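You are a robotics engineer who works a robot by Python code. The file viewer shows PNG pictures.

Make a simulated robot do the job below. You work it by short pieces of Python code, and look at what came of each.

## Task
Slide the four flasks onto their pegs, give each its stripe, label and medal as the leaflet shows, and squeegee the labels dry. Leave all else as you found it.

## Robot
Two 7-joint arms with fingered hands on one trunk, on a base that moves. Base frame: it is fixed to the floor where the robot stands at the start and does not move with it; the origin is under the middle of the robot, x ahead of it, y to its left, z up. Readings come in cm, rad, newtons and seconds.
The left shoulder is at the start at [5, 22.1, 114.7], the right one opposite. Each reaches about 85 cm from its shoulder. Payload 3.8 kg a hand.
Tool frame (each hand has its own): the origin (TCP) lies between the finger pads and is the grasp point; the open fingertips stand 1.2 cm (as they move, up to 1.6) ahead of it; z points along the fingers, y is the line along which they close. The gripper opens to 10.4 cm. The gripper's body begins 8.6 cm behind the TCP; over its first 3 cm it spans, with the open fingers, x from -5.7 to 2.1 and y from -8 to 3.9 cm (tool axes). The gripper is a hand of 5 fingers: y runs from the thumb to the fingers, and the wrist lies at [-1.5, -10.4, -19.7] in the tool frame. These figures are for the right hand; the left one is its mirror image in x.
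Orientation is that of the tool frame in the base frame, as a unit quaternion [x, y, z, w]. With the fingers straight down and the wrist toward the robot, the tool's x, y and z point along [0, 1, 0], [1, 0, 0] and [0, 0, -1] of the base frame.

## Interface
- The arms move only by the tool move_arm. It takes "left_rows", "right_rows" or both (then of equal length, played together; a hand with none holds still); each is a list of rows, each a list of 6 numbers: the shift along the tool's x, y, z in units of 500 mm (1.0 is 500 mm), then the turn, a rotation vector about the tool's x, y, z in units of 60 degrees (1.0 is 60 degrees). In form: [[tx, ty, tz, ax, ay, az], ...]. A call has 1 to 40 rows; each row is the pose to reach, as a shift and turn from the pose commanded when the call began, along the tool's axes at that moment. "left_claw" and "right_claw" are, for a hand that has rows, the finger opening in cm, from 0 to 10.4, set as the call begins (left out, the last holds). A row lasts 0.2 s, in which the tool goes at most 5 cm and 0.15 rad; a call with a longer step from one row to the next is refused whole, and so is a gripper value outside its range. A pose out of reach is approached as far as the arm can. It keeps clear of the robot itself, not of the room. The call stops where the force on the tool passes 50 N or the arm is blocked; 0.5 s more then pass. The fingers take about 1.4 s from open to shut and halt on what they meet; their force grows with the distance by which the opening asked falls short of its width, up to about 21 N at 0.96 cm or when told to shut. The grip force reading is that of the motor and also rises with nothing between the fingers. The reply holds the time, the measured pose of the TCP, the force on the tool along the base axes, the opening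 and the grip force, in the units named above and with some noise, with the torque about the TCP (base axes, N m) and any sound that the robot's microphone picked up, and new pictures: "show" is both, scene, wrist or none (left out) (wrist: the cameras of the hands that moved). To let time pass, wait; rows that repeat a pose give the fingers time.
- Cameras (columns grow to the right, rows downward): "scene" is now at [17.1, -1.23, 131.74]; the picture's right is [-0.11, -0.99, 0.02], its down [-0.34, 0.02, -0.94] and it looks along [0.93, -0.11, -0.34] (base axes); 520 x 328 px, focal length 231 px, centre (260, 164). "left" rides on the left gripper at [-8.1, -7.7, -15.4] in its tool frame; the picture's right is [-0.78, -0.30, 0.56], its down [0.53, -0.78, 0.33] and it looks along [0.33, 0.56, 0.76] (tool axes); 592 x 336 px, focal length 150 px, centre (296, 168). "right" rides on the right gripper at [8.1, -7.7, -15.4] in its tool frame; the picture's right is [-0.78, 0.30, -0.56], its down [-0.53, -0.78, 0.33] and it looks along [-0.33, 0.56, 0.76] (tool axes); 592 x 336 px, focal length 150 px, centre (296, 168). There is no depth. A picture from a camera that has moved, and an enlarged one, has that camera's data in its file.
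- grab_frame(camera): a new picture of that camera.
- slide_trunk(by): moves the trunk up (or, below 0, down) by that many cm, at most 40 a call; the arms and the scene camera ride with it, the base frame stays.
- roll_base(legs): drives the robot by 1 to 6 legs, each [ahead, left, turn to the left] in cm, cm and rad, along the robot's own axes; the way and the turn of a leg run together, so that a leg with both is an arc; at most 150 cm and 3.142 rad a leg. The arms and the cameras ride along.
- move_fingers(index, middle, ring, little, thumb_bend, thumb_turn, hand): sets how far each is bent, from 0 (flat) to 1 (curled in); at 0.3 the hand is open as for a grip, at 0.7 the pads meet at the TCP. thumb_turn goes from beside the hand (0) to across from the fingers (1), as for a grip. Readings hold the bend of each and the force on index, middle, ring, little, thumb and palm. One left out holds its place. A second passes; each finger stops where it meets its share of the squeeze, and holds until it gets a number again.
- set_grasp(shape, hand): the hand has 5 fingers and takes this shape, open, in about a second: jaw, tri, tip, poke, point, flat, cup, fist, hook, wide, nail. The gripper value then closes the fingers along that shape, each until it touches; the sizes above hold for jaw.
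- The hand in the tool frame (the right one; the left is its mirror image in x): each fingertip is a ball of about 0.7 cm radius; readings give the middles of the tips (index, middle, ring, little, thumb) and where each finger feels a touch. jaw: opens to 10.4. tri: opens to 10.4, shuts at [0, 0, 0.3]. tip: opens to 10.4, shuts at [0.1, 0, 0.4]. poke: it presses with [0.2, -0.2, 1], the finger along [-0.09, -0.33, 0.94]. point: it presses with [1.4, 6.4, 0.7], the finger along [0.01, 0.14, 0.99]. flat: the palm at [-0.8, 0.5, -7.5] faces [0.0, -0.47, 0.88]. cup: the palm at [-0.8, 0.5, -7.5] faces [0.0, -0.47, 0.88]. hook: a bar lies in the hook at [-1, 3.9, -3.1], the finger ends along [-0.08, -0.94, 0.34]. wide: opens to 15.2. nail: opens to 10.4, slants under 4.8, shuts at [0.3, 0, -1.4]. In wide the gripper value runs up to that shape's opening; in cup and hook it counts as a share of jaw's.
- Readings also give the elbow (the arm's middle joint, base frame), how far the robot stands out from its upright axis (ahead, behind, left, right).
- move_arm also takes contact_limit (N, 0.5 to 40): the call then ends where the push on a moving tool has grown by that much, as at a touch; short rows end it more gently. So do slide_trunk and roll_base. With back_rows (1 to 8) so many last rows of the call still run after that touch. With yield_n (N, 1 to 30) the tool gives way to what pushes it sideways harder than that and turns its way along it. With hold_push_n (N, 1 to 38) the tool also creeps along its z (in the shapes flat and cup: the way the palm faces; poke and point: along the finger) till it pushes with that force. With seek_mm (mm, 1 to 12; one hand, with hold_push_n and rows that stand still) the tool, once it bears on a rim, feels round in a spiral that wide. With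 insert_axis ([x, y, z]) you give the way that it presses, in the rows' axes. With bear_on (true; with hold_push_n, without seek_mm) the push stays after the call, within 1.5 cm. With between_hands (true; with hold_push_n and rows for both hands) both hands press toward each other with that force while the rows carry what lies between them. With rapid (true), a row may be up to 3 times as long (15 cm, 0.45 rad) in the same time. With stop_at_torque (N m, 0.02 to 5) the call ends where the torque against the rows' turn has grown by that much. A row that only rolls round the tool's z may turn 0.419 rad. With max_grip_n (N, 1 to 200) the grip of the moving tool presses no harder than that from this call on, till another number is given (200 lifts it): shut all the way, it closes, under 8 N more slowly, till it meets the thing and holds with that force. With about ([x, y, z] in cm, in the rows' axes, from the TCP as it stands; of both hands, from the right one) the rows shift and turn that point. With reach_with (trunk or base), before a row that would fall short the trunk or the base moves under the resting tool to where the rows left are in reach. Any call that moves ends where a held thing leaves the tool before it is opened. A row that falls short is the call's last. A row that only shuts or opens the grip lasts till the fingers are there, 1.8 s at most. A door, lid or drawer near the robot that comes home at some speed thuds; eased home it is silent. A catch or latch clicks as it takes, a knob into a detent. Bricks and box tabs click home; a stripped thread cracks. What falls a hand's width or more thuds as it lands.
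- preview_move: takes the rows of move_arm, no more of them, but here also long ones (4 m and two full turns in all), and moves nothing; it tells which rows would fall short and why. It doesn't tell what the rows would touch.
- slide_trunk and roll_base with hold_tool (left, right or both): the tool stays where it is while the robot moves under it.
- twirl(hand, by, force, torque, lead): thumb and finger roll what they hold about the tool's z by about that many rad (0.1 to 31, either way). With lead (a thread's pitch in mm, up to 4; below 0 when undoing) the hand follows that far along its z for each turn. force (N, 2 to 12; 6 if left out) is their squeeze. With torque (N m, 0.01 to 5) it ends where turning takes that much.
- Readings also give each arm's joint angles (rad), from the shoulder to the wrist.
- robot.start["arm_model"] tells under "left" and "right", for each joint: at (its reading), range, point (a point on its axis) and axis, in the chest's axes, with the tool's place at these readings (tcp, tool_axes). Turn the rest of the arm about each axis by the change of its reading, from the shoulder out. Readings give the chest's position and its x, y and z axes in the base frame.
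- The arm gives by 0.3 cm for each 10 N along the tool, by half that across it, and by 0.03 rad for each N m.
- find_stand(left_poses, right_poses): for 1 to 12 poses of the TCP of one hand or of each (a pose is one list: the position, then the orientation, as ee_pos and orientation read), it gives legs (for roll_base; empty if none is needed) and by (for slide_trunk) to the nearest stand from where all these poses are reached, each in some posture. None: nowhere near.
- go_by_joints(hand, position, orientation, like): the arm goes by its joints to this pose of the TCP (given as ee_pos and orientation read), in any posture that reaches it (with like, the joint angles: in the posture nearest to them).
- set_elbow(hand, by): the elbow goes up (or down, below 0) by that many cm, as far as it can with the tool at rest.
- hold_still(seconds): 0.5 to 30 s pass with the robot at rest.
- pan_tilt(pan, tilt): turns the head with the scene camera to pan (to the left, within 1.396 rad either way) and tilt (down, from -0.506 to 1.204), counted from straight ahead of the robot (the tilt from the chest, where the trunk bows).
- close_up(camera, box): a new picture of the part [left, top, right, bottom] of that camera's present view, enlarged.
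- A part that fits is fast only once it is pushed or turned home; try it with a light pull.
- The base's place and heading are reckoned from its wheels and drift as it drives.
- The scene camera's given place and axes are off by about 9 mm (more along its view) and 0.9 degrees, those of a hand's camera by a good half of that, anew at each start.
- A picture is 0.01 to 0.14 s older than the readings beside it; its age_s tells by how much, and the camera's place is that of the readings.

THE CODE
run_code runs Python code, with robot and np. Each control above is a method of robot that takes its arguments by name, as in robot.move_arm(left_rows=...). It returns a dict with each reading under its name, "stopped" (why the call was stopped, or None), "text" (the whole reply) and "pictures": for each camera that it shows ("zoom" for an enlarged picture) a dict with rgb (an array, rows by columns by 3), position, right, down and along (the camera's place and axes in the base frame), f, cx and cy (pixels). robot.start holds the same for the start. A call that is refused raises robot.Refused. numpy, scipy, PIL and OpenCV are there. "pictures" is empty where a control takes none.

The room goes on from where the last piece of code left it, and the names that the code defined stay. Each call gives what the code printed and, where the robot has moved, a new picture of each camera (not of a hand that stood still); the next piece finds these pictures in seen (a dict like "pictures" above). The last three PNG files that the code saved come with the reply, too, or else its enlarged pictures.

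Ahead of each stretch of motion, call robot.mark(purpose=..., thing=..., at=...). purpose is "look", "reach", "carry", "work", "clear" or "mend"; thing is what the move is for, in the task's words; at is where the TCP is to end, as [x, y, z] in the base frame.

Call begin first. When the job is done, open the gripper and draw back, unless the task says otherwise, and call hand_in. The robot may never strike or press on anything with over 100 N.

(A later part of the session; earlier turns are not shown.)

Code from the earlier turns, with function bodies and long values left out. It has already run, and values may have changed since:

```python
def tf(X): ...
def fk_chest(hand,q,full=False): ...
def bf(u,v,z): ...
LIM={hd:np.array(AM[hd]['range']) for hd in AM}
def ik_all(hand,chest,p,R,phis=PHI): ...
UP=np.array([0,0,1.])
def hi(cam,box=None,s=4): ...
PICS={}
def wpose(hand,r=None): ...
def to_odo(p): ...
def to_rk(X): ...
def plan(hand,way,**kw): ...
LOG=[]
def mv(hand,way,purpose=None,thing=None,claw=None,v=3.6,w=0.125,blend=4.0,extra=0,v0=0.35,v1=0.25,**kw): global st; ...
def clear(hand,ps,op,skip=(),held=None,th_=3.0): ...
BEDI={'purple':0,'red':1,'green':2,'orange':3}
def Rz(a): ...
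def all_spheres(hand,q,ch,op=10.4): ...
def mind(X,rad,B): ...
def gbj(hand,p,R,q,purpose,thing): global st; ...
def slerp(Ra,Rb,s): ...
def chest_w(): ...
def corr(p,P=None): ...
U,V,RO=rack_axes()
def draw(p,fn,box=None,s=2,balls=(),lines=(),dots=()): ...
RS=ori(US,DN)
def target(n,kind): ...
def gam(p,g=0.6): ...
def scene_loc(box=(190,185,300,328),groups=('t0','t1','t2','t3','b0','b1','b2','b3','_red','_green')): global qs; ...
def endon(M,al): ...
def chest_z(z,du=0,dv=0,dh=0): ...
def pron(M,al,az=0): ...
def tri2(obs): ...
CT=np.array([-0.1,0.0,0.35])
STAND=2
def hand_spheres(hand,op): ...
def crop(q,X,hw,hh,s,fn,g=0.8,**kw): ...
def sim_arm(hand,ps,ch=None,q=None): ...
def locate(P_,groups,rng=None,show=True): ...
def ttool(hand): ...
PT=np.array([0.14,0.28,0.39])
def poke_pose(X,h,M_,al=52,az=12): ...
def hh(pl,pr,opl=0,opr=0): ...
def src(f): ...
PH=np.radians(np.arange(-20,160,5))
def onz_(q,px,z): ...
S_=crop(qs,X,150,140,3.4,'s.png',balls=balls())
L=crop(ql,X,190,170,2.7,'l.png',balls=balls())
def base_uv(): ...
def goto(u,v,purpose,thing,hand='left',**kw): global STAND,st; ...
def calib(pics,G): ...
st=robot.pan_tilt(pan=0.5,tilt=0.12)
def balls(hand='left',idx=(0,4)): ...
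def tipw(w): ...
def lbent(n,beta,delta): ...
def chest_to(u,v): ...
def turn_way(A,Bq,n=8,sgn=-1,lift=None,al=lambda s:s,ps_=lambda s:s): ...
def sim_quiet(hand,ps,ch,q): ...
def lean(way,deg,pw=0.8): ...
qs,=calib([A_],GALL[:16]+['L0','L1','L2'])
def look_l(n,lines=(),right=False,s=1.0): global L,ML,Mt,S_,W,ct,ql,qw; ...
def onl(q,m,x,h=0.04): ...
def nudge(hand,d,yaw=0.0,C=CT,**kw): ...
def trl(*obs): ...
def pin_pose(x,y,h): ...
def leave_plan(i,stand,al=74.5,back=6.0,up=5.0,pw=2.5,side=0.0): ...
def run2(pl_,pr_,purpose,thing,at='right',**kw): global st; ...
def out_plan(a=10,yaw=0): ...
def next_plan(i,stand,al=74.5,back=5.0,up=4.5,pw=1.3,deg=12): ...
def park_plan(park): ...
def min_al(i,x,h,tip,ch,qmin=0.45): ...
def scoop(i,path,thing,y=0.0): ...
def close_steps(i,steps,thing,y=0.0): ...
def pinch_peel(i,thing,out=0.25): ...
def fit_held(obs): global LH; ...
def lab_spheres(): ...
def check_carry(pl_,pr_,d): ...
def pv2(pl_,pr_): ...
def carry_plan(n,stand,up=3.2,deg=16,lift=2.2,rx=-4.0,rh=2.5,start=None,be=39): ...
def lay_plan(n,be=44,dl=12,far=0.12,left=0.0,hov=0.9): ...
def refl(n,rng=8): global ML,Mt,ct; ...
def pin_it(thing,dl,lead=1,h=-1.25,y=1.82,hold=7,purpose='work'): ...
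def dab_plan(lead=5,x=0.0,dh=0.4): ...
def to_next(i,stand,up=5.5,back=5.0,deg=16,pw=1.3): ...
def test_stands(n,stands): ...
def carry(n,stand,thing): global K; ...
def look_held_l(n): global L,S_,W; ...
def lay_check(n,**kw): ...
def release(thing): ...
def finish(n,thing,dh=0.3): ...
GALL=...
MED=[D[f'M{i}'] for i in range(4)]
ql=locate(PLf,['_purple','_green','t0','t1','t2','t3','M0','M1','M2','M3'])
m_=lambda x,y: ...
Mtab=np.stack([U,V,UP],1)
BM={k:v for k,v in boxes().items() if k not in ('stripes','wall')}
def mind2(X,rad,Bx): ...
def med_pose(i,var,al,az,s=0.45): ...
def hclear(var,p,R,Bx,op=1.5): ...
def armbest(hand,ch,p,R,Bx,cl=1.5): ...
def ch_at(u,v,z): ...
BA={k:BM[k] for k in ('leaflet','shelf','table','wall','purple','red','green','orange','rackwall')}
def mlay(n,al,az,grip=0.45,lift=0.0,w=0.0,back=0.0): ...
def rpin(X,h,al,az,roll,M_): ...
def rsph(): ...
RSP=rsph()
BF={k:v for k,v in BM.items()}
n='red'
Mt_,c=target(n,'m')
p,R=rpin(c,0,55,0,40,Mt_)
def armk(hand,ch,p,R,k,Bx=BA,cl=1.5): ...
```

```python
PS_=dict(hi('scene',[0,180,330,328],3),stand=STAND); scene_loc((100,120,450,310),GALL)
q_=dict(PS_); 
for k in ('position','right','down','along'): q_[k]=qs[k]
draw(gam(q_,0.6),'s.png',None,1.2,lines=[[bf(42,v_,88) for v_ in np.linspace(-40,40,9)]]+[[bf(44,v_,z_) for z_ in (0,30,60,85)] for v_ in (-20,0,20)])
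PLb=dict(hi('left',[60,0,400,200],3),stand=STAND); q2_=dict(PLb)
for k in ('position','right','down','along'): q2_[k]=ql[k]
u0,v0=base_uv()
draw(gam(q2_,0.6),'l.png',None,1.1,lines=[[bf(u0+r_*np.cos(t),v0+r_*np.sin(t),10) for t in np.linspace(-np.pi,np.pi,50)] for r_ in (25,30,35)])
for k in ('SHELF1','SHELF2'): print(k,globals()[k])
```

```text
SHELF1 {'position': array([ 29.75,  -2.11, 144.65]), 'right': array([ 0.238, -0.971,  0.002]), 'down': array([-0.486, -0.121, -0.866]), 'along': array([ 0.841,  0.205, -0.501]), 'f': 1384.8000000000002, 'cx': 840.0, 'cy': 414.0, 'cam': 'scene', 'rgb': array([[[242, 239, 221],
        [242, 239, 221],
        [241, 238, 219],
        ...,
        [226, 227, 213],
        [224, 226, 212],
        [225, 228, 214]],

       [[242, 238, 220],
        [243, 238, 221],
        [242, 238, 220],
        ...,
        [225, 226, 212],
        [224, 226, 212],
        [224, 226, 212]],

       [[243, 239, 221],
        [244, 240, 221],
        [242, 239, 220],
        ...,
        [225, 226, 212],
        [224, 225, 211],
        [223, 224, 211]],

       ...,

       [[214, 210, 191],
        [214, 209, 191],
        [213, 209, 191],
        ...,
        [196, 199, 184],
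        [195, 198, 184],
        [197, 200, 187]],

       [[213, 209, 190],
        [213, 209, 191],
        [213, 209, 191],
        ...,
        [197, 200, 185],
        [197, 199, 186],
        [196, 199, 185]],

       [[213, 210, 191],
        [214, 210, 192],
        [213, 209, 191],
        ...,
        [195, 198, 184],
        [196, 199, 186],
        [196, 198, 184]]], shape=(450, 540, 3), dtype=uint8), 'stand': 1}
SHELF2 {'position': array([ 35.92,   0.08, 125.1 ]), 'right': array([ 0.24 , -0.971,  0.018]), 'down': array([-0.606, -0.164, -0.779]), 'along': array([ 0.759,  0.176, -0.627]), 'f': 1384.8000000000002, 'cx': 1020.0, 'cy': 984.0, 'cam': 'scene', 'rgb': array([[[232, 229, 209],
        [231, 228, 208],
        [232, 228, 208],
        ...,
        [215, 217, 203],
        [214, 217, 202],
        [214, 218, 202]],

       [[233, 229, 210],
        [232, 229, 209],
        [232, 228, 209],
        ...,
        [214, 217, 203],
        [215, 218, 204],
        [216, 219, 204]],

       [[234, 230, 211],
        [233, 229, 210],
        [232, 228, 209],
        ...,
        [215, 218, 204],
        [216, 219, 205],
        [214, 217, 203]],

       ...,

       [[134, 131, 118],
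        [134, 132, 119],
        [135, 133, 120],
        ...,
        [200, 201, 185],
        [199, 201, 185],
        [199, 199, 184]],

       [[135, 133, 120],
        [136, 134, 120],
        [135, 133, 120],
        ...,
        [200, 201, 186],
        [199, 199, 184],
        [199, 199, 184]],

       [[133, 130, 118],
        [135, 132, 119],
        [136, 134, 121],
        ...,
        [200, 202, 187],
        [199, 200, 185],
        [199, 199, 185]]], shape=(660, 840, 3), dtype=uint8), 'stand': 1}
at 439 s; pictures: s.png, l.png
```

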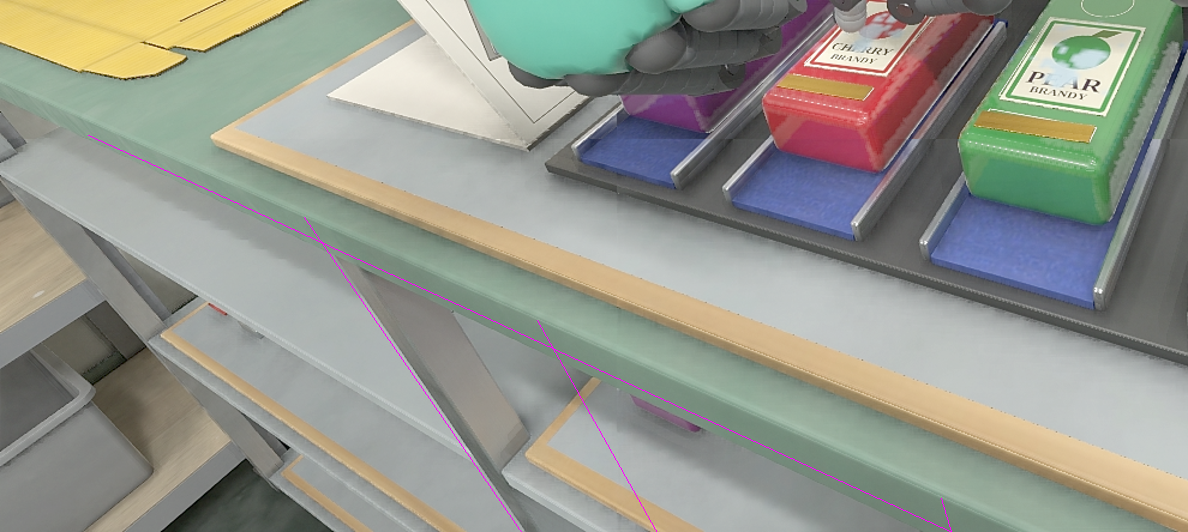

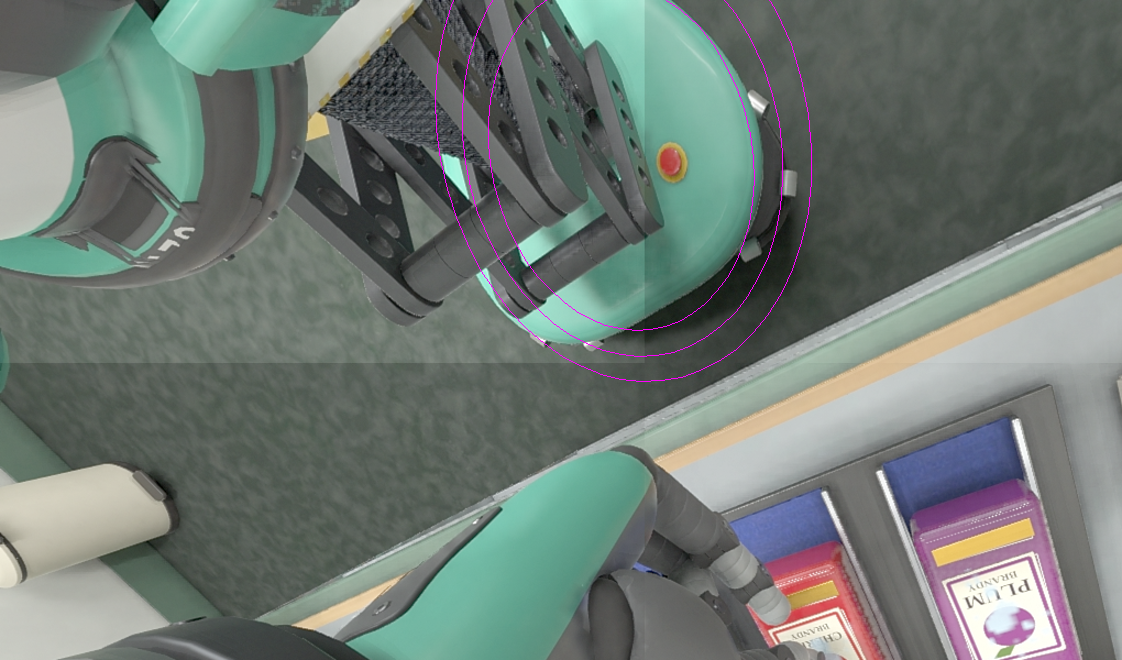

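```python
MST=(17.2,-26.5); MZ=102.0; MAL,MAZ=31,43
def mball(i,left,near,h,w,al=None,az=None):
    """tool pose with the true index ball centre so far left of / nearer than / above medal i's centre"""
    R=endon(Rz(np.radians(MAZ if az is None else az))@RS,MAL if al is None else al)
    X=MED[i]+RS[:,0]*left-np.cross(RS[:,0],UP)*near+UP*h
    return X-R@np.array(tipw(w)),R
print(np.cross(RS[:,0],UP)@U)
u0,v0=base_uv(); d=U*(MST[0]-u0)+V*(MST[1]-v0); chn=chest_z(MZ)
Hv=mball(0,2.6,1.2,3.2,1.8); Hv=(Hv[0]-d,Hv[1]); print(tf(Hv[0]).round(1))
s=ik_all('left',chn,*Hv,PH); Q,mg,el=s
qL=np.array(st['left_joint angles']); 
pr_,rr=plan('right',park_plan(bf(u0+50,v0-8,99)),v=3.6,v0=0.4); Qr=sim_arm('right',pr_)
for ph in (90,100,110,120):
    i=np.argmin(abs(np.degrees(PH)-ph)); q1=Q[i,1]; o=[]
    for s_ in np.linspace(0,1,15):
        q=qL+(q1-qL)*s_; p,R=fk_chest('left',q); P=(chn[0]+chn[1]@p,chn[1]@R); X,rad=all_spheres('left',q,chn,1.0)
        o.append((tf(P[0]).round(0).tolist(),mind2(X,rad,BM)[:2],hh(P,(pr_[-1][0]+UP*3.6,pr_[-1][1]),1)[0]))
    print(ph,q1.round(2),round(mg[i,1],2)); print('   ',o[::2], min(a[1] for a in o))
```

```text
0.999861137649578
[ 74.6 -17.3  97.6]
end q [ 2.34  1.12 -1.67  1.84 -0.31  0.97  2.06] min margins [0.62 0.62 0.84 0.66 2.5  1.03 0.78] err 0.0
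arm clearance {}
90 [ 2.27  0.77 -1.67  1.28 -1.24  1.43 -0.32] 0.57
    [([50.0, -10.0, 104.0], (10.5, 'red'), 28.5), ([63.0, -11.0, 112.0], (16.4, 'leaflet'), 24.62), ([70.0, -11.0, 123.0], (15.0, 'leaflet'), 26.9), ([72.0, -15.0, 131.0], (13.7, 'leaflet'), 27.9), ([72.0, -22.0, 133.0], (12.6, 'leaflet'), 24.44), ([72.0, -28.0, 125.0], (11.8, 'leaflet'), 18.62), ([74.0, -28.0, 110.0], (11.3, 'leaflet'), 18.13), ([75.0, -17.0, 98.0], (2.5, 'rackwall'), 27.68)] (2.5, 'rackwall')
100 [ 2.42  0.75 -1.91  1.28 -1.09  1.34 -0.36] 0.55
    [([50.0, -10.0, 104.0], (10.5, 'red'), 28.5), ([62.0, -11.0, 111.0], (15.7, 'red'), 24.38), ([71.0, -11.0, 121.0], (15.1, 'leaflet'), 26.09), ([74.0, -15.0, 129.0], (14.0, 'leaflet'), 26.83), ([74.0, -22.0, 131.0], (13.2, 'leaflet'), 23.61), ([73.0, -28.0, 123.0], (12.8, 'leaflet'), 18.44), ([74.0, -28.0, 110.0], (11.4, 'rackwall'), 18.23), ([75.0, -17.0, 98.0], (2.5, 'rackwall'), 27.68)] (2.5, 'rackwall')
110 [ 2.55  0.7  -2.13  1.28 -0.93  1.26 -0.41] 0.42
    [([50.0, -10.0, 104.0], (10.5, 'red'), 28.5), ([62.0, -11.0, 110.0], (14.9, 'red'), 24.04), ([71.0, -12.0, 119.0], (15.2, 'leaflet'), 25.06), ([75.0, -15.0, 126.0], (14.3, 'leaflet'), 25.48), ([75.0, -22.0, 128.0], (13.8, 'leaflet'), 22.54), ([75.0, -28.0, 121.0], (13.8, 'leaflet'), 18.07), ([75.0, -28.0, 109.0], (10.7, 'rackwall'), 18.38), ([75.0, -17.0, 98.0], (2.5, 'rackwall'), 27.67)] (2.5, 'rackwall')
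120 [ 2.66  0.63 -2.33  1.28 -0.77  1.19 -0.48] 0.23
    [([50.0, -10.0, 104.0], (10.5, 'red'), 28.5), ([62.0, -12.0, 110.0], (14.1, 'red'), 23.59), ([71.0, -13.0, 117.0], (15.2, 'leaflet'), 23.81), ([76.0, -16.0, 123.0], (14.5, 'leaflet'), 23.9), ([77.0, -23.0, 125.0], (14.4, 'leaflet'), 21.27), ([76.0, -28.0, 119.0], (14.8, 'leaflet'), 17.64), ([76.0, -28.0, 108.0], (9.8, 'rackwall'), 18.64), ([75.0, -17.0, 98.0], (2.5, 'rackwall'), 27.67)] (2.5, 'rackwall')
at 439 s; pictures: none, as the robot has not moved
```

```python
u0,v0=base_uv(); d=U*(MST[0]-u0)+V*(MST[1]-v0)
RPARK=bf(61,-43,99.5)
p,R=wpose('right'); way=[(p+UP*2.2-V*4,R,3),(bf(53,-36,96.8),R,6),(RPARK-d-UP*3.6,R)]
ps,_=plan('right',way); sim_arm('right',ps); clear('right',ps[1:],0)
mv('right',way,'clear','cherry label',v=3.8)
robot.mark(purpose='reach',thing='medal',at=[float(x) for x in to_odo(wpose('left')[0]+UP*3.6).round(1)])
st=robot.slide_trunk(by=MZ-st['chest position'][2]); LOG.append(st); print(st['stopped'],st['chest position'],st['clock'])
Hv=mball(0,2.6,1.2,3.6,1.8); Hv=(Hv[0]-d,Hv[1]); Q,mg,el=ik_all('left',chest_w(),*Hv,PH); i=np.argmin(abs(np.degrees(PH)-100)); q1=Q[i,1]; print(q1.round(2))
try: gbj('left',*Hv,q1,'reach','medal')
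except robot.Refused as e: print('refused',e)
```

```text
end q [ 2.35  1.48 -1.7   2.02 -0.32  1.13  1.99] min margins [0.61 0.62 0.84 0.47 2.5  0.88 0.79] err 0.0
arm clearance {}
clearance {'red': (2.9, 0, [0.1, -0.7, 0.3]), 'green': (2.8, 1, [0.1, -0.7, 0.3]), 'orange': (2.9, 4, [0.1, -0.7, 0.3])}
t=443.2 stop=None right rk=[-19.32 -37.52   8.08] F=[-0.9, 0.7, 0.6] T=[0.01, 0.01, -0.01] w=0.01 gf=0.0 ff=[0.0, 0.1, 0.0, 0.0, 0.1, 0.0] el=[ 22. -87.  98.] q=[2.304, 1.475, -1.646, 2.025, -0.326, 1.133, 2.004]
   | right joints allow a turn about the tool's z of: [0.698, -5.236]
   rows 14 err [-0.03  0.11  0.2 ] [-0. -0.  0.]
None [23.04, -30.96, 102.66] 444.4
[ 2.38  0.74 -1.9   1.25 -1.1   1.34 -0.37]
t=449.0 stop=None left rk=[ 6.36 -1.48  9.83] F=[0.5, 1.0, -0.5] T=[-0.01, -0.01, -0.03] w=1.03 gf=0.1 ff=[0.0, 0.0, 0.1, 0.0, 0.0, 0.1] el=[ 36.   3. 111.] q=[2.337, 0.747, -1.838, 1.258, -1.14, 1.365, -0.354]
at 449 s; pictures: scene, right, left
```

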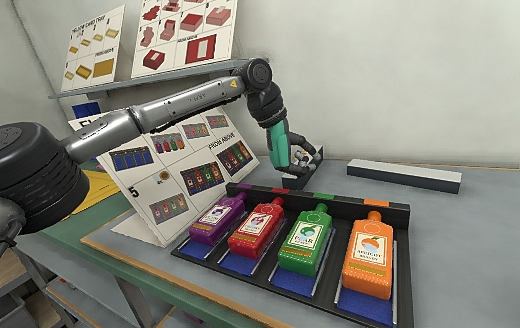

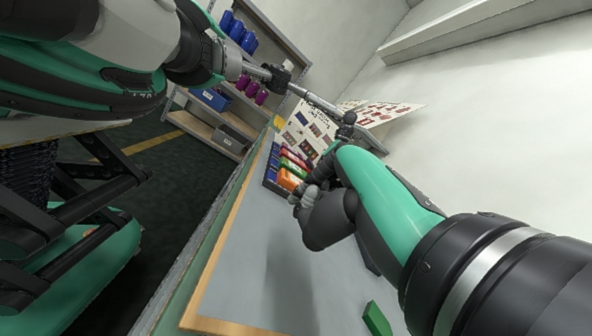

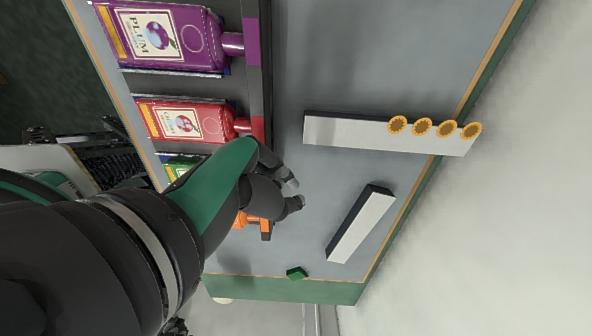

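```python
u0,v0=base_uv(); d=U*(MST[0]-u0)+V*(MST[1]-v0); p,R=wpose('left'); S1_=hand_spheres('left',1.0)
print([mind2(p+d*s_+S1_[:,:3]@R.T,S1_[:,3],BM)[:2] for s_ in np.linspace(0,1,6)])
q=np.array(st['left_joint angles']); c0=chest_w(); print([mind2(*all_spheres('left',q,(c0[0]+d*s_,c0[1]),1.0),BM)[:2] for s_ in (0.5,1,1.08)])
q=np.array(st['right_joint angles']); print([mind2(*all_spheres('right',q,(c0[0]+d*s_,c0[1]),1.0),BM)[:2] for s_ in (0.5,1,1.08)])
goto(*MST,'reach','medal')
K=calib([hi('scene',[60,100,500,328],4),dict(hi('left',[60,0,520,336],4))],GALL)
def ring(X,M_=None,r=1.21,n=24):
    M_=RS if M_ is None else M_; return [X+r*(M_[:,0]*np.cos(t)+M_[:,1]*np.sin(t)) for t in np.linspace(0,2*np.pi,n+1)]
MG=['M0','M1','M2','M3']
def look_med(i,lines=None):
    global ql,L,S_
    PL=dict(hi('left',[120,20,480,300],6),stand=STAND); ql=locate(PL,MG+['t0','t1','t2','t3','_purple','_red'])
    scene_loc((150,100,420,280),GALL[:12]+MG)
    p,R=ttool('left'); LN=[ring(MED[i])] if lines is None else lines
    for nm,(X,r) in zip(('index','thumb'),balls()): print(nm,'(left,far,up)',(((X-MED[i])@RS)*[1,1,-1]).round(2))
    X=(MED[i]+p)/2; L=crop(ql,X,130,130,3.8,'l.png',lines=LN,balls=balls()); S_=crop(qs,X,90,80,5.5,'s.png',lines=LN,balls=balls())
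look_med(0)
```

```text
[(2.7, 'rackwall'), (2.8, 'holder'), (2.7, 'holder'), (2.7, 'holder'), (2.9, 'holder'), (1.6, 'shelf')]
[(2.6, 'holder'), (-1.5, 'leaflet'), (-2.3, 'leaflet')]
[(10.2, 'table'), (7.4, 'table'), (6.9, 'table')]
None 455.4 [25.24, -19.32, 0.336] [12.04 10.49  0.  ]
K11_0_e (159, 0.73)
K11_1_e (113, 0.78)
{'st11.x': -0.365, 'st11.y': 0.427, 'st11.a': 0.013, 'st11.z': -0.022, 'st11.rx': -0.001, 'st11.ry': -0.0} base [ 17.01 -26.88]
locate 89 rms 0.44 true [18.36  8.99  9.78] off [ 0.09  0.04 -0.13] [ 0.001  0.004 -0.003]
index (left,far,up) [ 2.38 -1.02  3.84]
thumb (left,far,up) [ 1.58 -0.25  5.72]
at 455 s; pictures: scene, right, left, l.png, s.png
```

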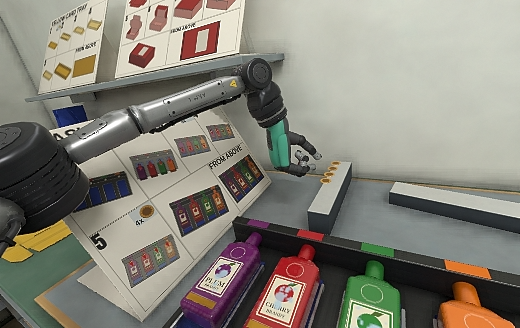

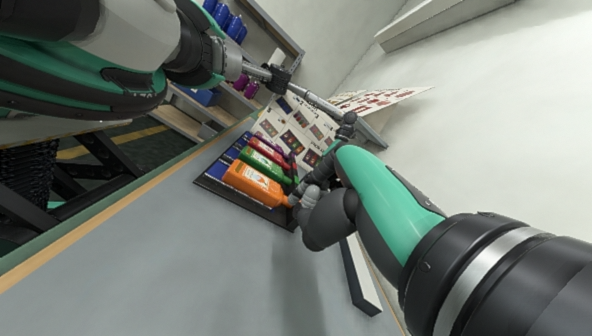

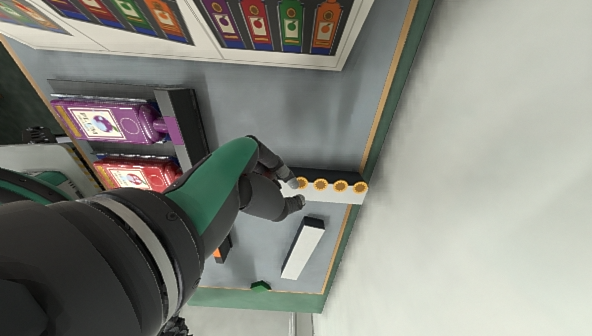

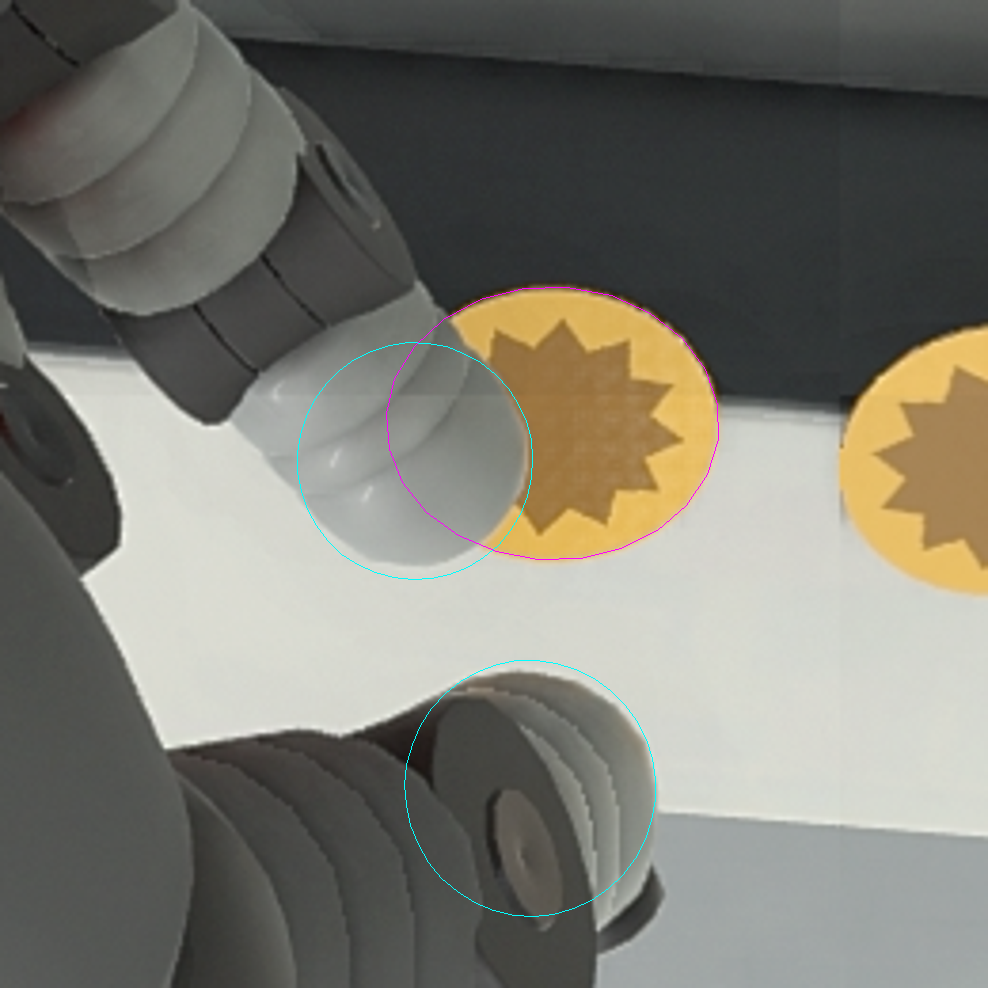

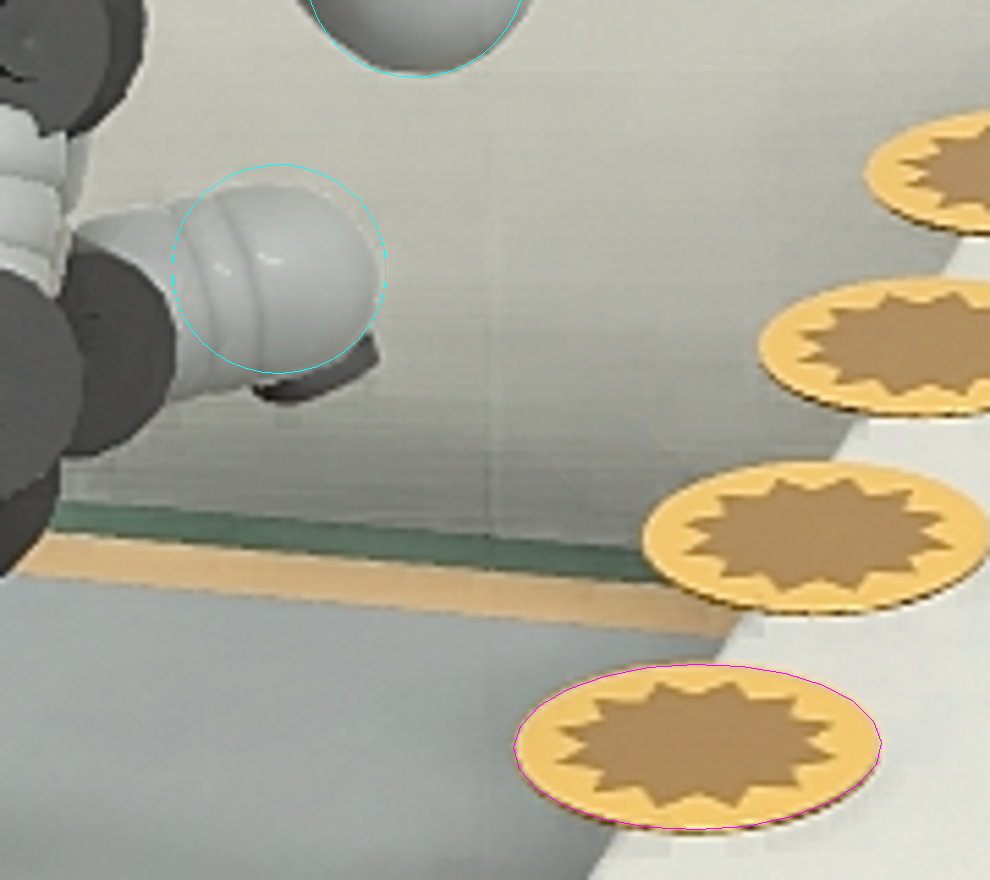

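```python
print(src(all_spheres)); print(st['text'][:1500])
q=np.array(st['left_joint angles']); X,rad=all_spheres('left',q,chest_w(),1.0)
for nme in ('leaflet','shelf'):
    M_,c_,hs=BM[nme]; dd=np.abs((X-c_)@M_)-hs; dist=np.linalg.norm(np.maximum(dd,0),axis=1)+np.minimum(dd.max(1),0)-rad; o=np.argsort(dist)[:3]; print(nme,[(int(j),round(dist[j],1),tf(X[j]).round(1).tolist(),rad[j]) for j in o])
M_,c_,hs=BM['leaflet']; LF_=[c_+M_@(hs*[a,0,b]) for a,b in ((-1,-1),(1,-1),(1,1),(-1,1),(-1,-1))]; print([tf(a).round(1).tolist() for a in LF_])
draw(gam(K[0],0.9),'s.png',None,0.7,lines=[LF_,[bf(82,4.3,119.5),bf(102,4.3,119.5)],[bf(82,4.3,119.5),bf(82,40,119.5)]])
PS_=dict(hi('scene',[0,20,330,328],3),stand=STAND); q_=dict(PS_)
for k in ('position','right','down','along'): q_[k]=qs[k]
draw(gam(q_,0.9),'s.png',None,1.1,lines=[LF_,[bf(82,4.3,119.5),bf(102,4.3,119.5)],[bf(82,4.3,119.5),bf(82,40,119.5)]])
```

```text
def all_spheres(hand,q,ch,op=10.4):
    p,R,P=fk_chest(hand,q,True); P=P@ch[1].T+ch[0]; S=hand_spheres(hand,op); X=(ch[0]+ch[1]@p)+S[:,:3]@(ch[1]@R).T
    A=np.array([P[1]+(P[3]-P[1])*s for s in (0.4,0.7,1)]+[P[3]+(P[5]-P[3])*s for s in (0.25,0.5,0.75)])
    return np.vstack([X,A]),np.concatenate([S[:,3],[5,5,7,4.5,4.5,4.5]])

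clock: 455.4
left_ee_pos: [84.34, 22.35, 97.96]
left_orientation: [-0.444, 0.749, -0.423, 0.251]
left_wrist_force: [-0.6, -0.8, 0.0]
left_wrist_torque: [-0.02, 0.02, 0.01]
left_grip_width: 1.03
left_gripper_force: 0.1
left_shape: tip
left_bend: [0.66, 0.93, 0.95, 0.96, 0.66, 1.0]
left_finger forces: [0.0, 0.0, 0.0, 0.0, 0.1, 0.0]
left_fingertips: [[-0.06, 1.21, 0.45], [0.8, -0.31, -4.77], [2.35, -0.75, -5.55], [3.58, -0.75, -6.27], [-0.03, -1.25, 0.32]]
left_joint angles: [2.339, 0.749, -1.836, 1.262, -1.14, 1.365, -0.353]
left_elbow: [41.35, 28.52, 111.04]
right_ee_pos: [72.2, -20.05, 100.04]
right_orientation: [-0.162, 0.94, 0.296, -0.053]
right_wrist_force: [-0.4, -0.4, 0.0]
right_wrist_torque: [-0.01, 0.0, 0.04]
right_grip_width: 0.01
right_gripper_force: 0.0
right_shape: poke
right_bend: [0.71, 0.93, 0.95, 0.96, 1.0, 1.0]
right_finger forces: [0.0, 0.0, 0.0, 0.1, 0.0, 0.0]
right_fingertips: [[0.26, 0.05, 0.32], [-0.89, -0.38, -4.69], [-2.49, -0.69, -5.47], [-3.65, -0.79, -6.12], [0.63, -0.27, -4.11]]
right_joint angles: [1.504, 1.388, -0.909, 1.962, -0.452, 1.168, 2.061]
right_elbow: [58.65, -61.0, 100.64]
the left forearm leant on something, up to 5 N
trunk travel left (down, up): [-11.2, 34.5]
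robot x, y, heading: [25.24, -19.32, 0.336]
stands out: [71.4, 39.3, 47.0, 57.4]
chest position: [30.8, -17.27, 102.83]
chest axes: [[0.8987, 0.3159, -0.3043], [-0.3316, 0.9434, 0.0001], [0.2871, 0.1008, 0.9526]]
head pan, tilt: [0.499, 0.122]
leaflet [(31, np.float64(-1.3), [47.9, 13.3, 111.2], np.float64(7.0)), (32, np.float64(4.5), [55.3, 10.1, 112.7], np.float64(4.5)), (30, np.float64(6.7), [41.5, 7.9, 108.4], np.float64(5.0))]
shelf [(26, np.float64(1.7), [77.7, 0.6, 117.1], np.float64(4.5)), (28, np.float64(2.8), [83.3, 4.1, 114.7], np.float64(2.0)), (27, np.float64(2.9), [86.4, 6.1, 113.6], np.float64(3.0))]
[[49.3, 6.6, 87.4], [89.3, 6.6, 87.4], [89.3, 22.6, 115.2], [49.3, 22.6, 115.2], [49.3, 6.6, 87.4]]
at 455 s; pictures: s.png
```

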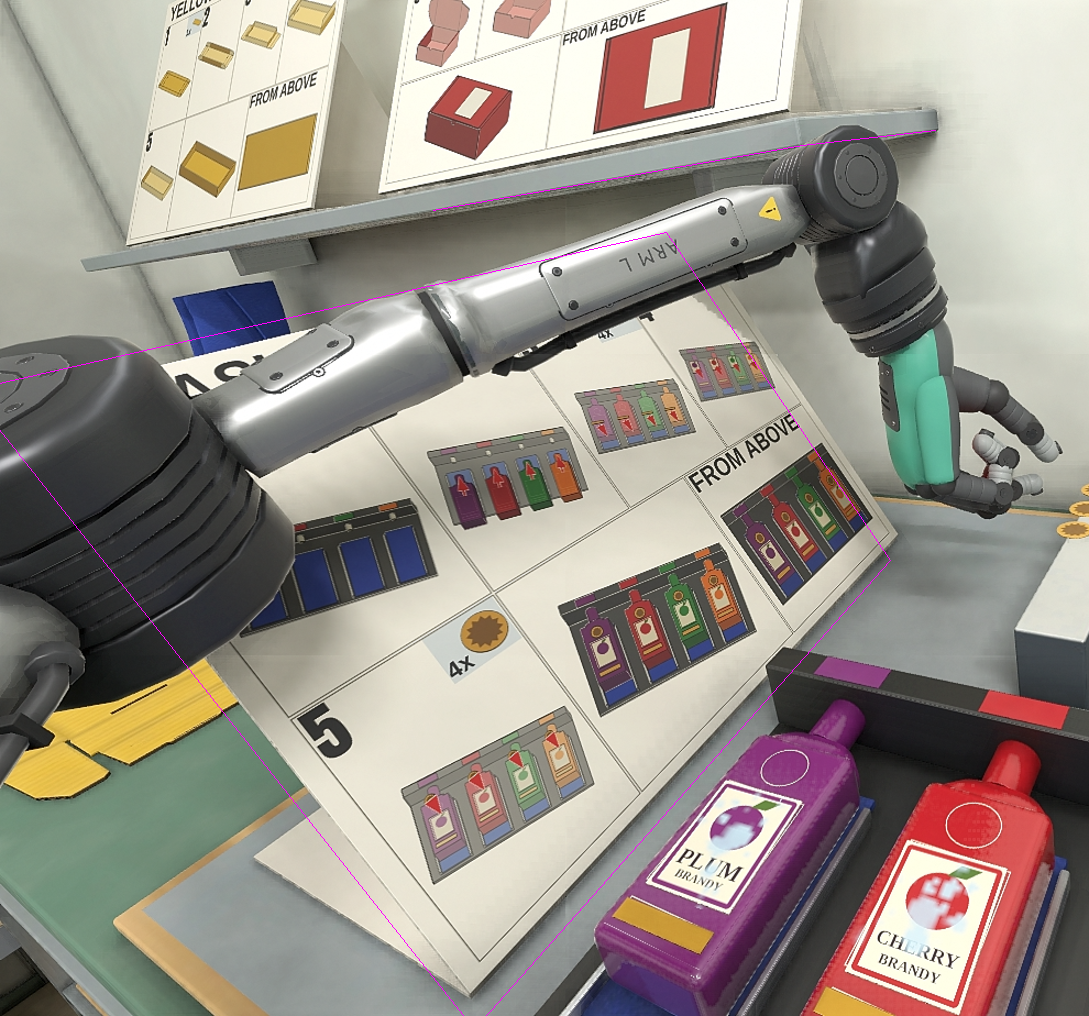

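```python
print([k for k in PICS])
Pa=corr(PICS['K10_0']); Pb=corr(PICS['K11_0'])
Xc=bf(49.3,8,88.2)
La=crop(Pa,Xc,160,160,3,'l.png'); Lb=crop(Pb,Xc,160,160,3,'s.png')
```

```text
['S3', 'S2', 'L0', 'R0', 'S1a', 'S1b', 'R1', 'R1b', 'S4', 'L1', 'S5', 'S6', 'R3', 'L2', 'R4', 'S7', 'R5', 'R6', 'R6b', 'R7', 'L3', 'S8', 'R8', 'R8b', 'S9', 'L4', 'A2', 'B2', 'K3_0', 'K3_1', 'K4_0', 'K5_0', 'K5_1', 'K6_0', 'K6_1', 'K7_0', 'K7_1', 'K8_0', 'K8_1', 'K9_0', 'K9_1', 'K10_0', 'K10_1', 'K11_0', 'K11_1']
at 455 s; pictures: l.png, s.png
```

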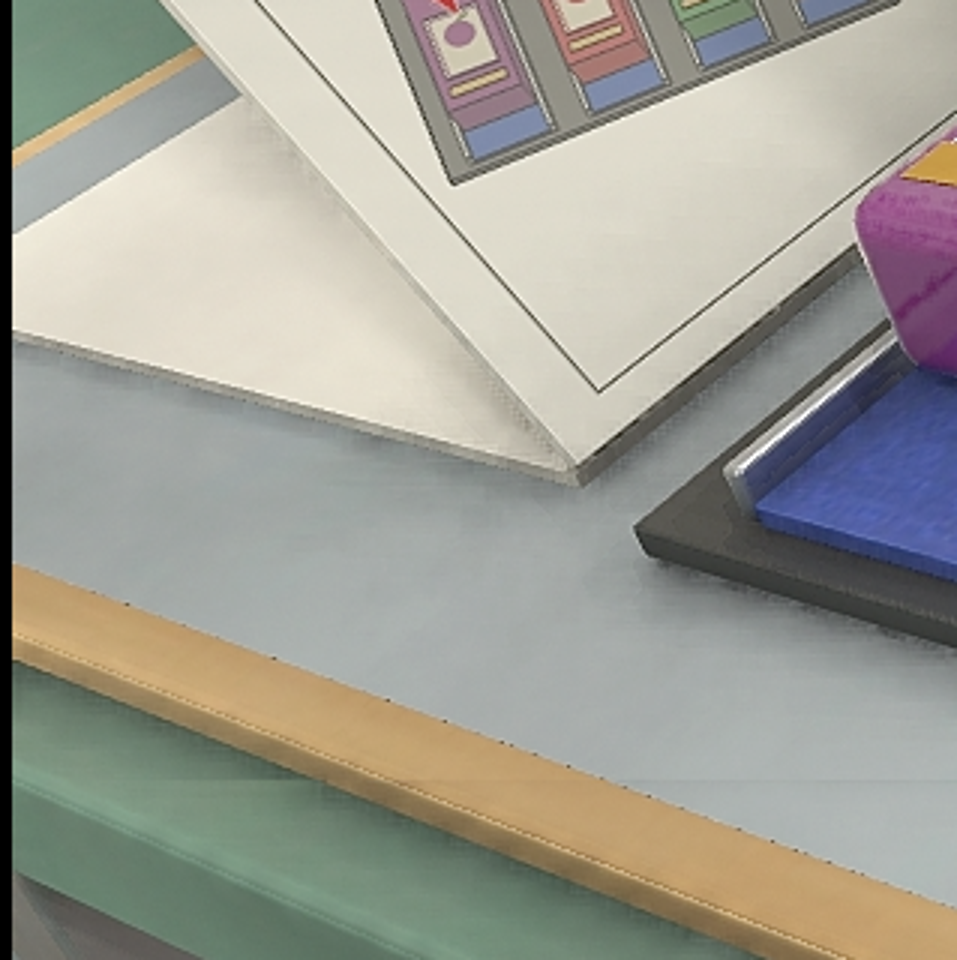

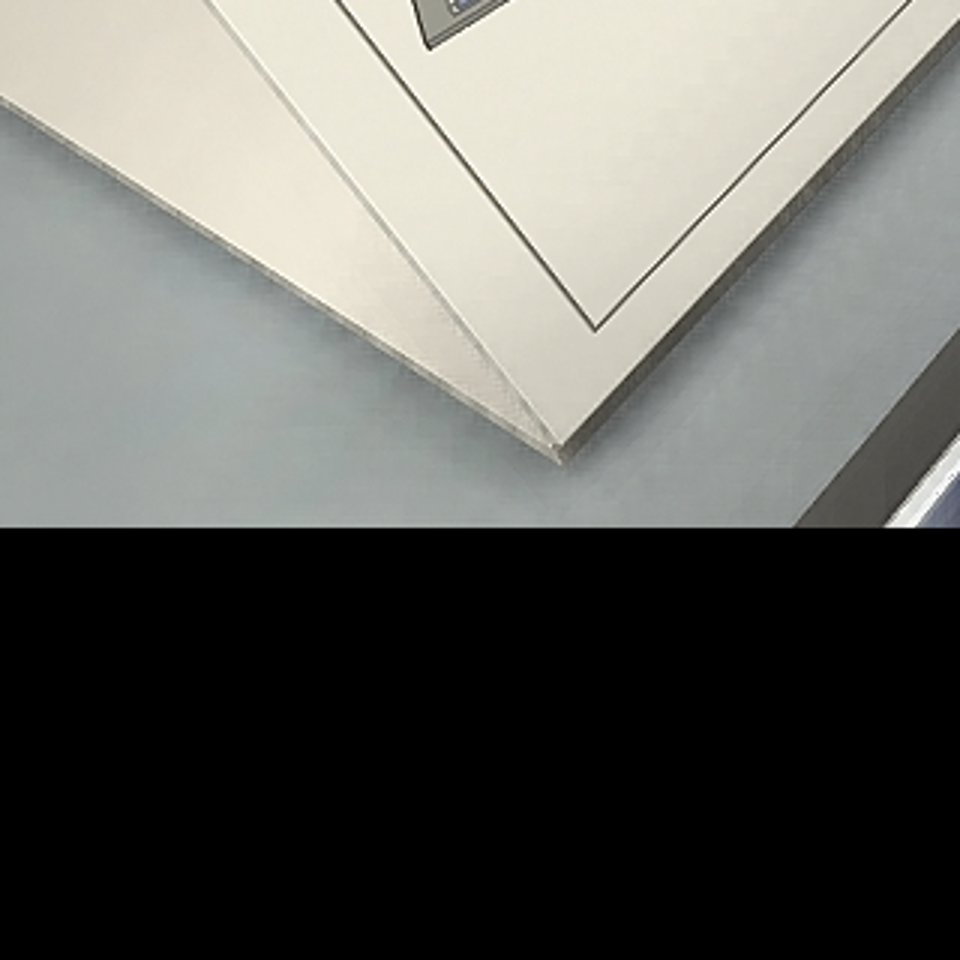

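```python
print('near corner before',tf(onz_(Pa,La(582,486),88.02)).round(2),'now',tf(onz_(Pb,Lb(560,465),88.02)).round(2))
print('base edge before',tf(onz_(Pa,La(14,340),88.02)).round(2),'now',tf(onz_(Pb,Lb(0,106),88.02)).round(2))
print('front edge before',tf(onz_(Pa,La(850,272),88.02)).round(2),'now',tf(onz_(Pb,Lb(958,48),88.02)).round(2))
Pc=corr(PICS['K9_0']); Pd=corr(PICS['K11_1']); Pe=corr(PICS['K10_1'])
Xf=bf(89.3,7,88.2)
Lc=crop(Pc,Xf,100,100,4,'w.png'); Lf=crop(Pb,Xf,100,100,4,'s.png'); draw(gam(Pd,0.9),'l.png',[0,0,1840,500],0.7)
```

```text
near corner before [49.86  6.34 88.02] now [49.86  7.44 88.02]
base edge before [49.52 21.79 88.02] now [49.89 19.93 88.02]
front edge before [55.33  6.36 88.02] now [55.85  7.26 88.02]
at 455 s; pictures: w.png, s.png, l.png
```

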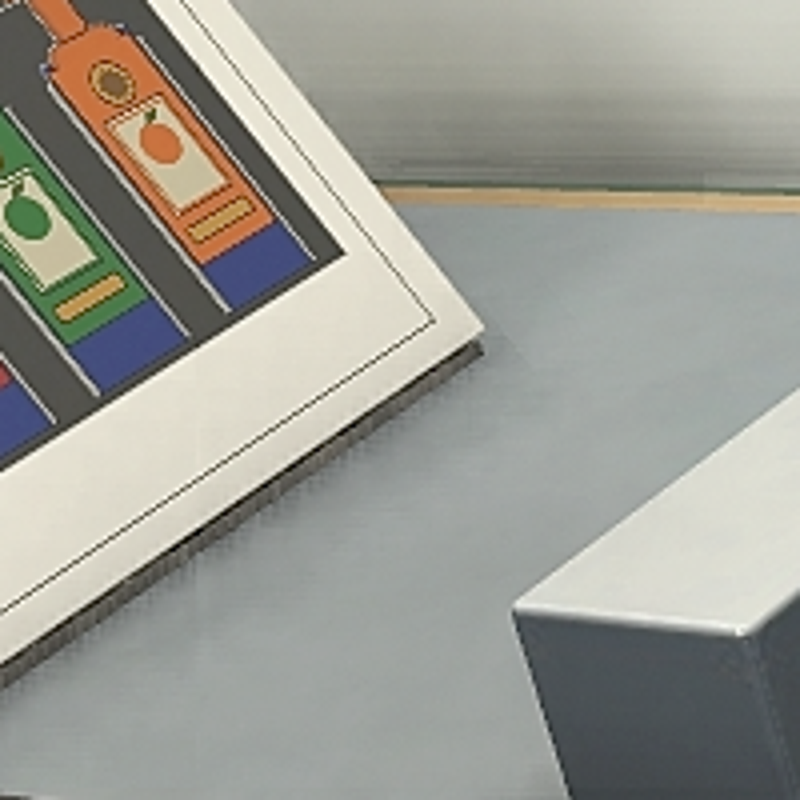

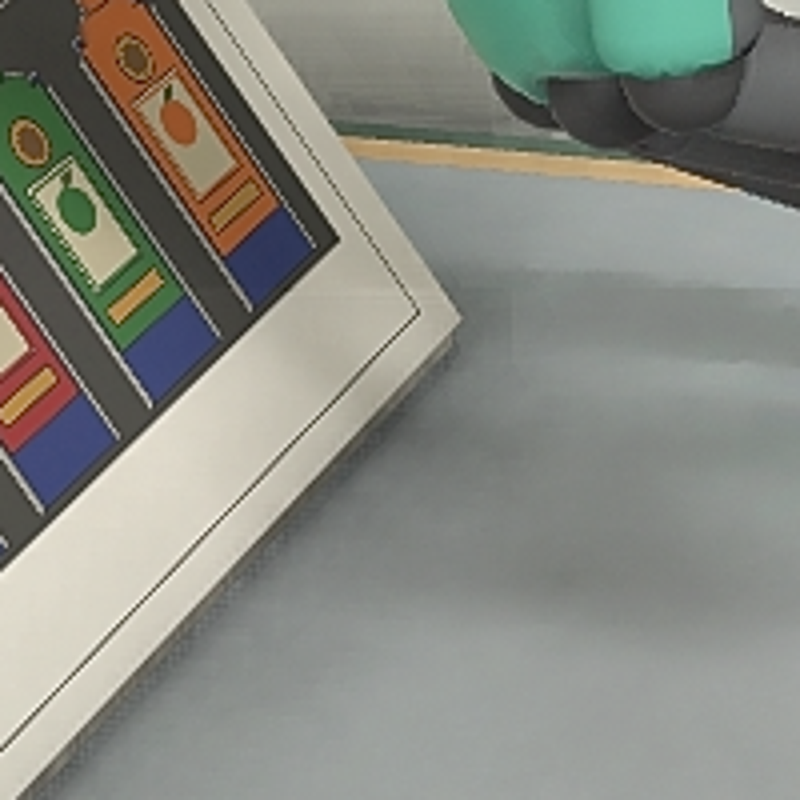

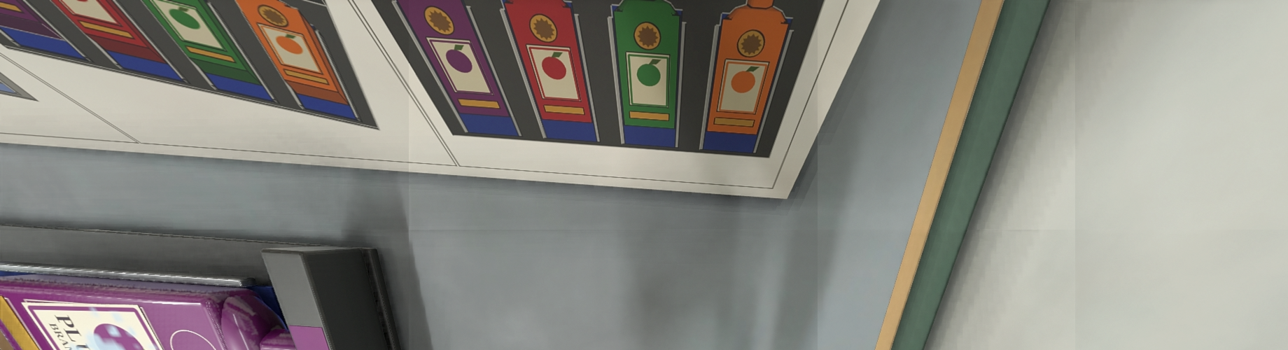

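```python
print('far corner before',tf(onz_(Pc,Lc(481,355),88.02)).round(2),'now',tf(onz_(Pb,Lf(450,346),88.02)).round(2))
print('top-face corner, triangulated now',tf(tri2([(Pb,Lf(461,319)),(Pd,np.array([786,199])/0.7)])).round(2),'before (z=88.4)',tf(onz_(Pc,Lc(485,328),88.4)).round(2))
LB={'leaflet':BM['leaflet']}
def elbow_clear(ch,P,phis=(85,95,105,115)):
    s=ik_all('left',ch,*P,np.radians(np.array(phis,float)))
    if s is None: return None
    Q,mg,el=s; o=[]
    for j in range(len(phis)):
        Pj=fk_chest('left',Q[j,1],True)[2]@ch[1].T+ch[0]
        X=np.array([Pj[1]+(Pj[3]-Pj[1])*s_ for s_ in (0.7,1)]+[Pj[3]+(Pj[5]-Pj[3])*s_ for s_ in (0.25,0.5)]); o.append(mind(X,np.array([5,7,4.5,4.5]),LB))
    return np.round(o,1),mg[:,1].round(2)
ZC_=st['chest position'][2]
for u_,v_ in ((17,-27),(17,-32),(15,-32),(15,-35),(13,-32),(13,-35),(11,-33)):
    ch=ch_at(u_,v_,ZC_); print((u_,v_))
    pk_=[elbow_clear(ch,med_pose(i,'N',31,43)) for i in range(4)]
    print('   picks',[None if a is None else (float(a[0].min()),float(a[1].max())) for a in pk_])
    for n in ('orange','purple'):
        A=med_pose(0,'N',31,43); Bp_=mlay(n,44,43); o=[elbow_clear(ch,(A[0]+(Bp_[0]-A[0])*s_+UP*3,slerp(A[1],Bp_[1],s_))) for s_ in np.linspace(0,1,7)]
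        print('   to',n,np.min([a[0] for a in o if a is not None],0),'end margins',o[-1][1])
```

```text
far corner before [91.65  7.16 88.02] now [91.7   7.3  88.02]
top-face corner, triangulated now [91.8   7.06 88.53] before (z=88.4) [92.03  7.24 88.4 ]
(17, -27)
   picks [(-4.3, 0.69), (-1.7, 0.67), (1.9, 0.65), None]
   to orange [-4.2 -2.6 -0.4  2.3] end margins [0.04 0.18 0.31 0.44]
   to purple [-4.1 -2.2 -0.   2.5] end margins [-0.1  -1.72 -1.58 -1.52]
(17, -32)
   picks [(-0.8, 0.69), (1.5, 0.66), (5.2, 0.62), None]
   to orange [-1.4  0.4  2.8  5.4] end margins [0.07 0.21 0.34 0.46]
   to purple [-0.4  1.6  3.8  6.2] end margins [-1.48 -1.41 -1.4  -1.41]
(15, -32)
   picks [(0.7, 0.67), (3.5, 0.64), (9.3, 0.41), None]
   to orange [-0.1  1.6  4.   6.6] end margins [0.09 0.23 0.36 0.49]
   to purple [0.8 2.6 4.7 7. ] end margins [-1.74 -1.58 -1.53 -1.51]
(15, -35)
   picks [(3.0, 0.67), (5.8, 0.62), None, None]
   to orange [1.7 3.5 5.9 8.4] end margins [0.11 0.25 0.38 0.47]
   to purple [3.1 4.9 7.  9.2] end margins [-1.53 -1.47 -1.47 -1.48]
(13, -32)
   picks [(2.5, 0.65), (6.3, 0.61), None, None]
   to orange [1.2 3.  5.2 7.8] end margins [0.11 0.24 0.37 0.5 ]
   to purple [2.2 3.8 5.7 7.8] end margins [-1.99 -1.75 -1.66 -1.62]
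(13, -35)
   picks [(4.8, 0.64), (8.8, 0.55), None, None]
   to orange [3.  4.8 7.1 9.7] end margins [0.13 0.26 0.4  0.47]
   to purple [4.4 6.  7.9 9.9] end margins [-1.78 -1.64 -1.59 -1.58]
(11, -33)
   picks [(5.6, 0.62), None, None, None]
   to orange [3.2 4.9 7.1 9.8] end margins [0.13 0.26 0.39 0.51]
   to purple [4.5 5.9 7.5 9.3] end margins [-0.03 -1.88 -1.76 -1.71]
at 455 s; pictures: none, as the robot has not moved
```

```python
M_,c_,hs=BM['leaflet']; BM['leaflet']=(M_,c_+U*1.5+V*0.0,np.array([21.2,0.6,16.])); BA['leaflet']=BM['leaflet']; BF['leaflet']=BM['leaflet']
p,R=wpose('left'); ch=ch_at(11.8,-33,st['chest position'][2]); print(elbow_clear(ch,(p,R)),elbow_clear(ch,med_pose(0,'N',31,43)))
goto(11.8,-33,'mend','leaflet',hold_tool='left')
print([l for l in st['text'].split('\n') if 'lean' in l or 'elbow' in l])
K=calib([hi('scene',[60,100,500,328],4),dict(hi('left',[60,0,520,336],4))],GALL)
q=np.array(st['left_joint angles']); print(q,mind2(*all_spheres('left',q,chest_w(),1.0),{k:BM[k] for k in ('leaflet',)}))
look_med(0); Lb=crop(K[0],Xc,160,160,3,'w.png')
```

```text
(array([6.1, 7.1, 8.3, 9.7]), array([0.5 , 0.55, 0.53, 0.33])) (array([4.6, 5.7, 7. , 8.5]), array([0.57, 0.63, 0.56, 0.36]))
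None 457.9 [22.76, -26.6, 0.336] [-5.22 -6.12  0.  ]
['left_elbow: [42.08, 18.84, 110.03]', 'right_elbow: [55.37, -68.36, 100.57]']
K12_0_e (198, 0.84)
K12_1_e (116, 0.87)
{'st12.x': -0.371, 'st12.y': 0.403, 'st12.a': 0.013, 'st12.z': -0.007, 'st12.rx': -0.001, 'st12.ry': -0.001} base [ 12.3  -33.04]
[ 2.244  0.604 -1.803  0.798 -1.11   1.459 -0.648] (6.7, 'leaflet', 31)
locate 89 rms 0.41 true [18.32  9.32  9.77] off [ 0.04 -0.17 -0.19] [ 0.002  0.004 -0.004]
index (left,far,up) [ 2.71 -1.07  3.82]
thumb (left,far,up) [ 1.91 -0.3   5.71]
at 458 s; pictures: scene, right, left, l.png, s.png, w.png
```

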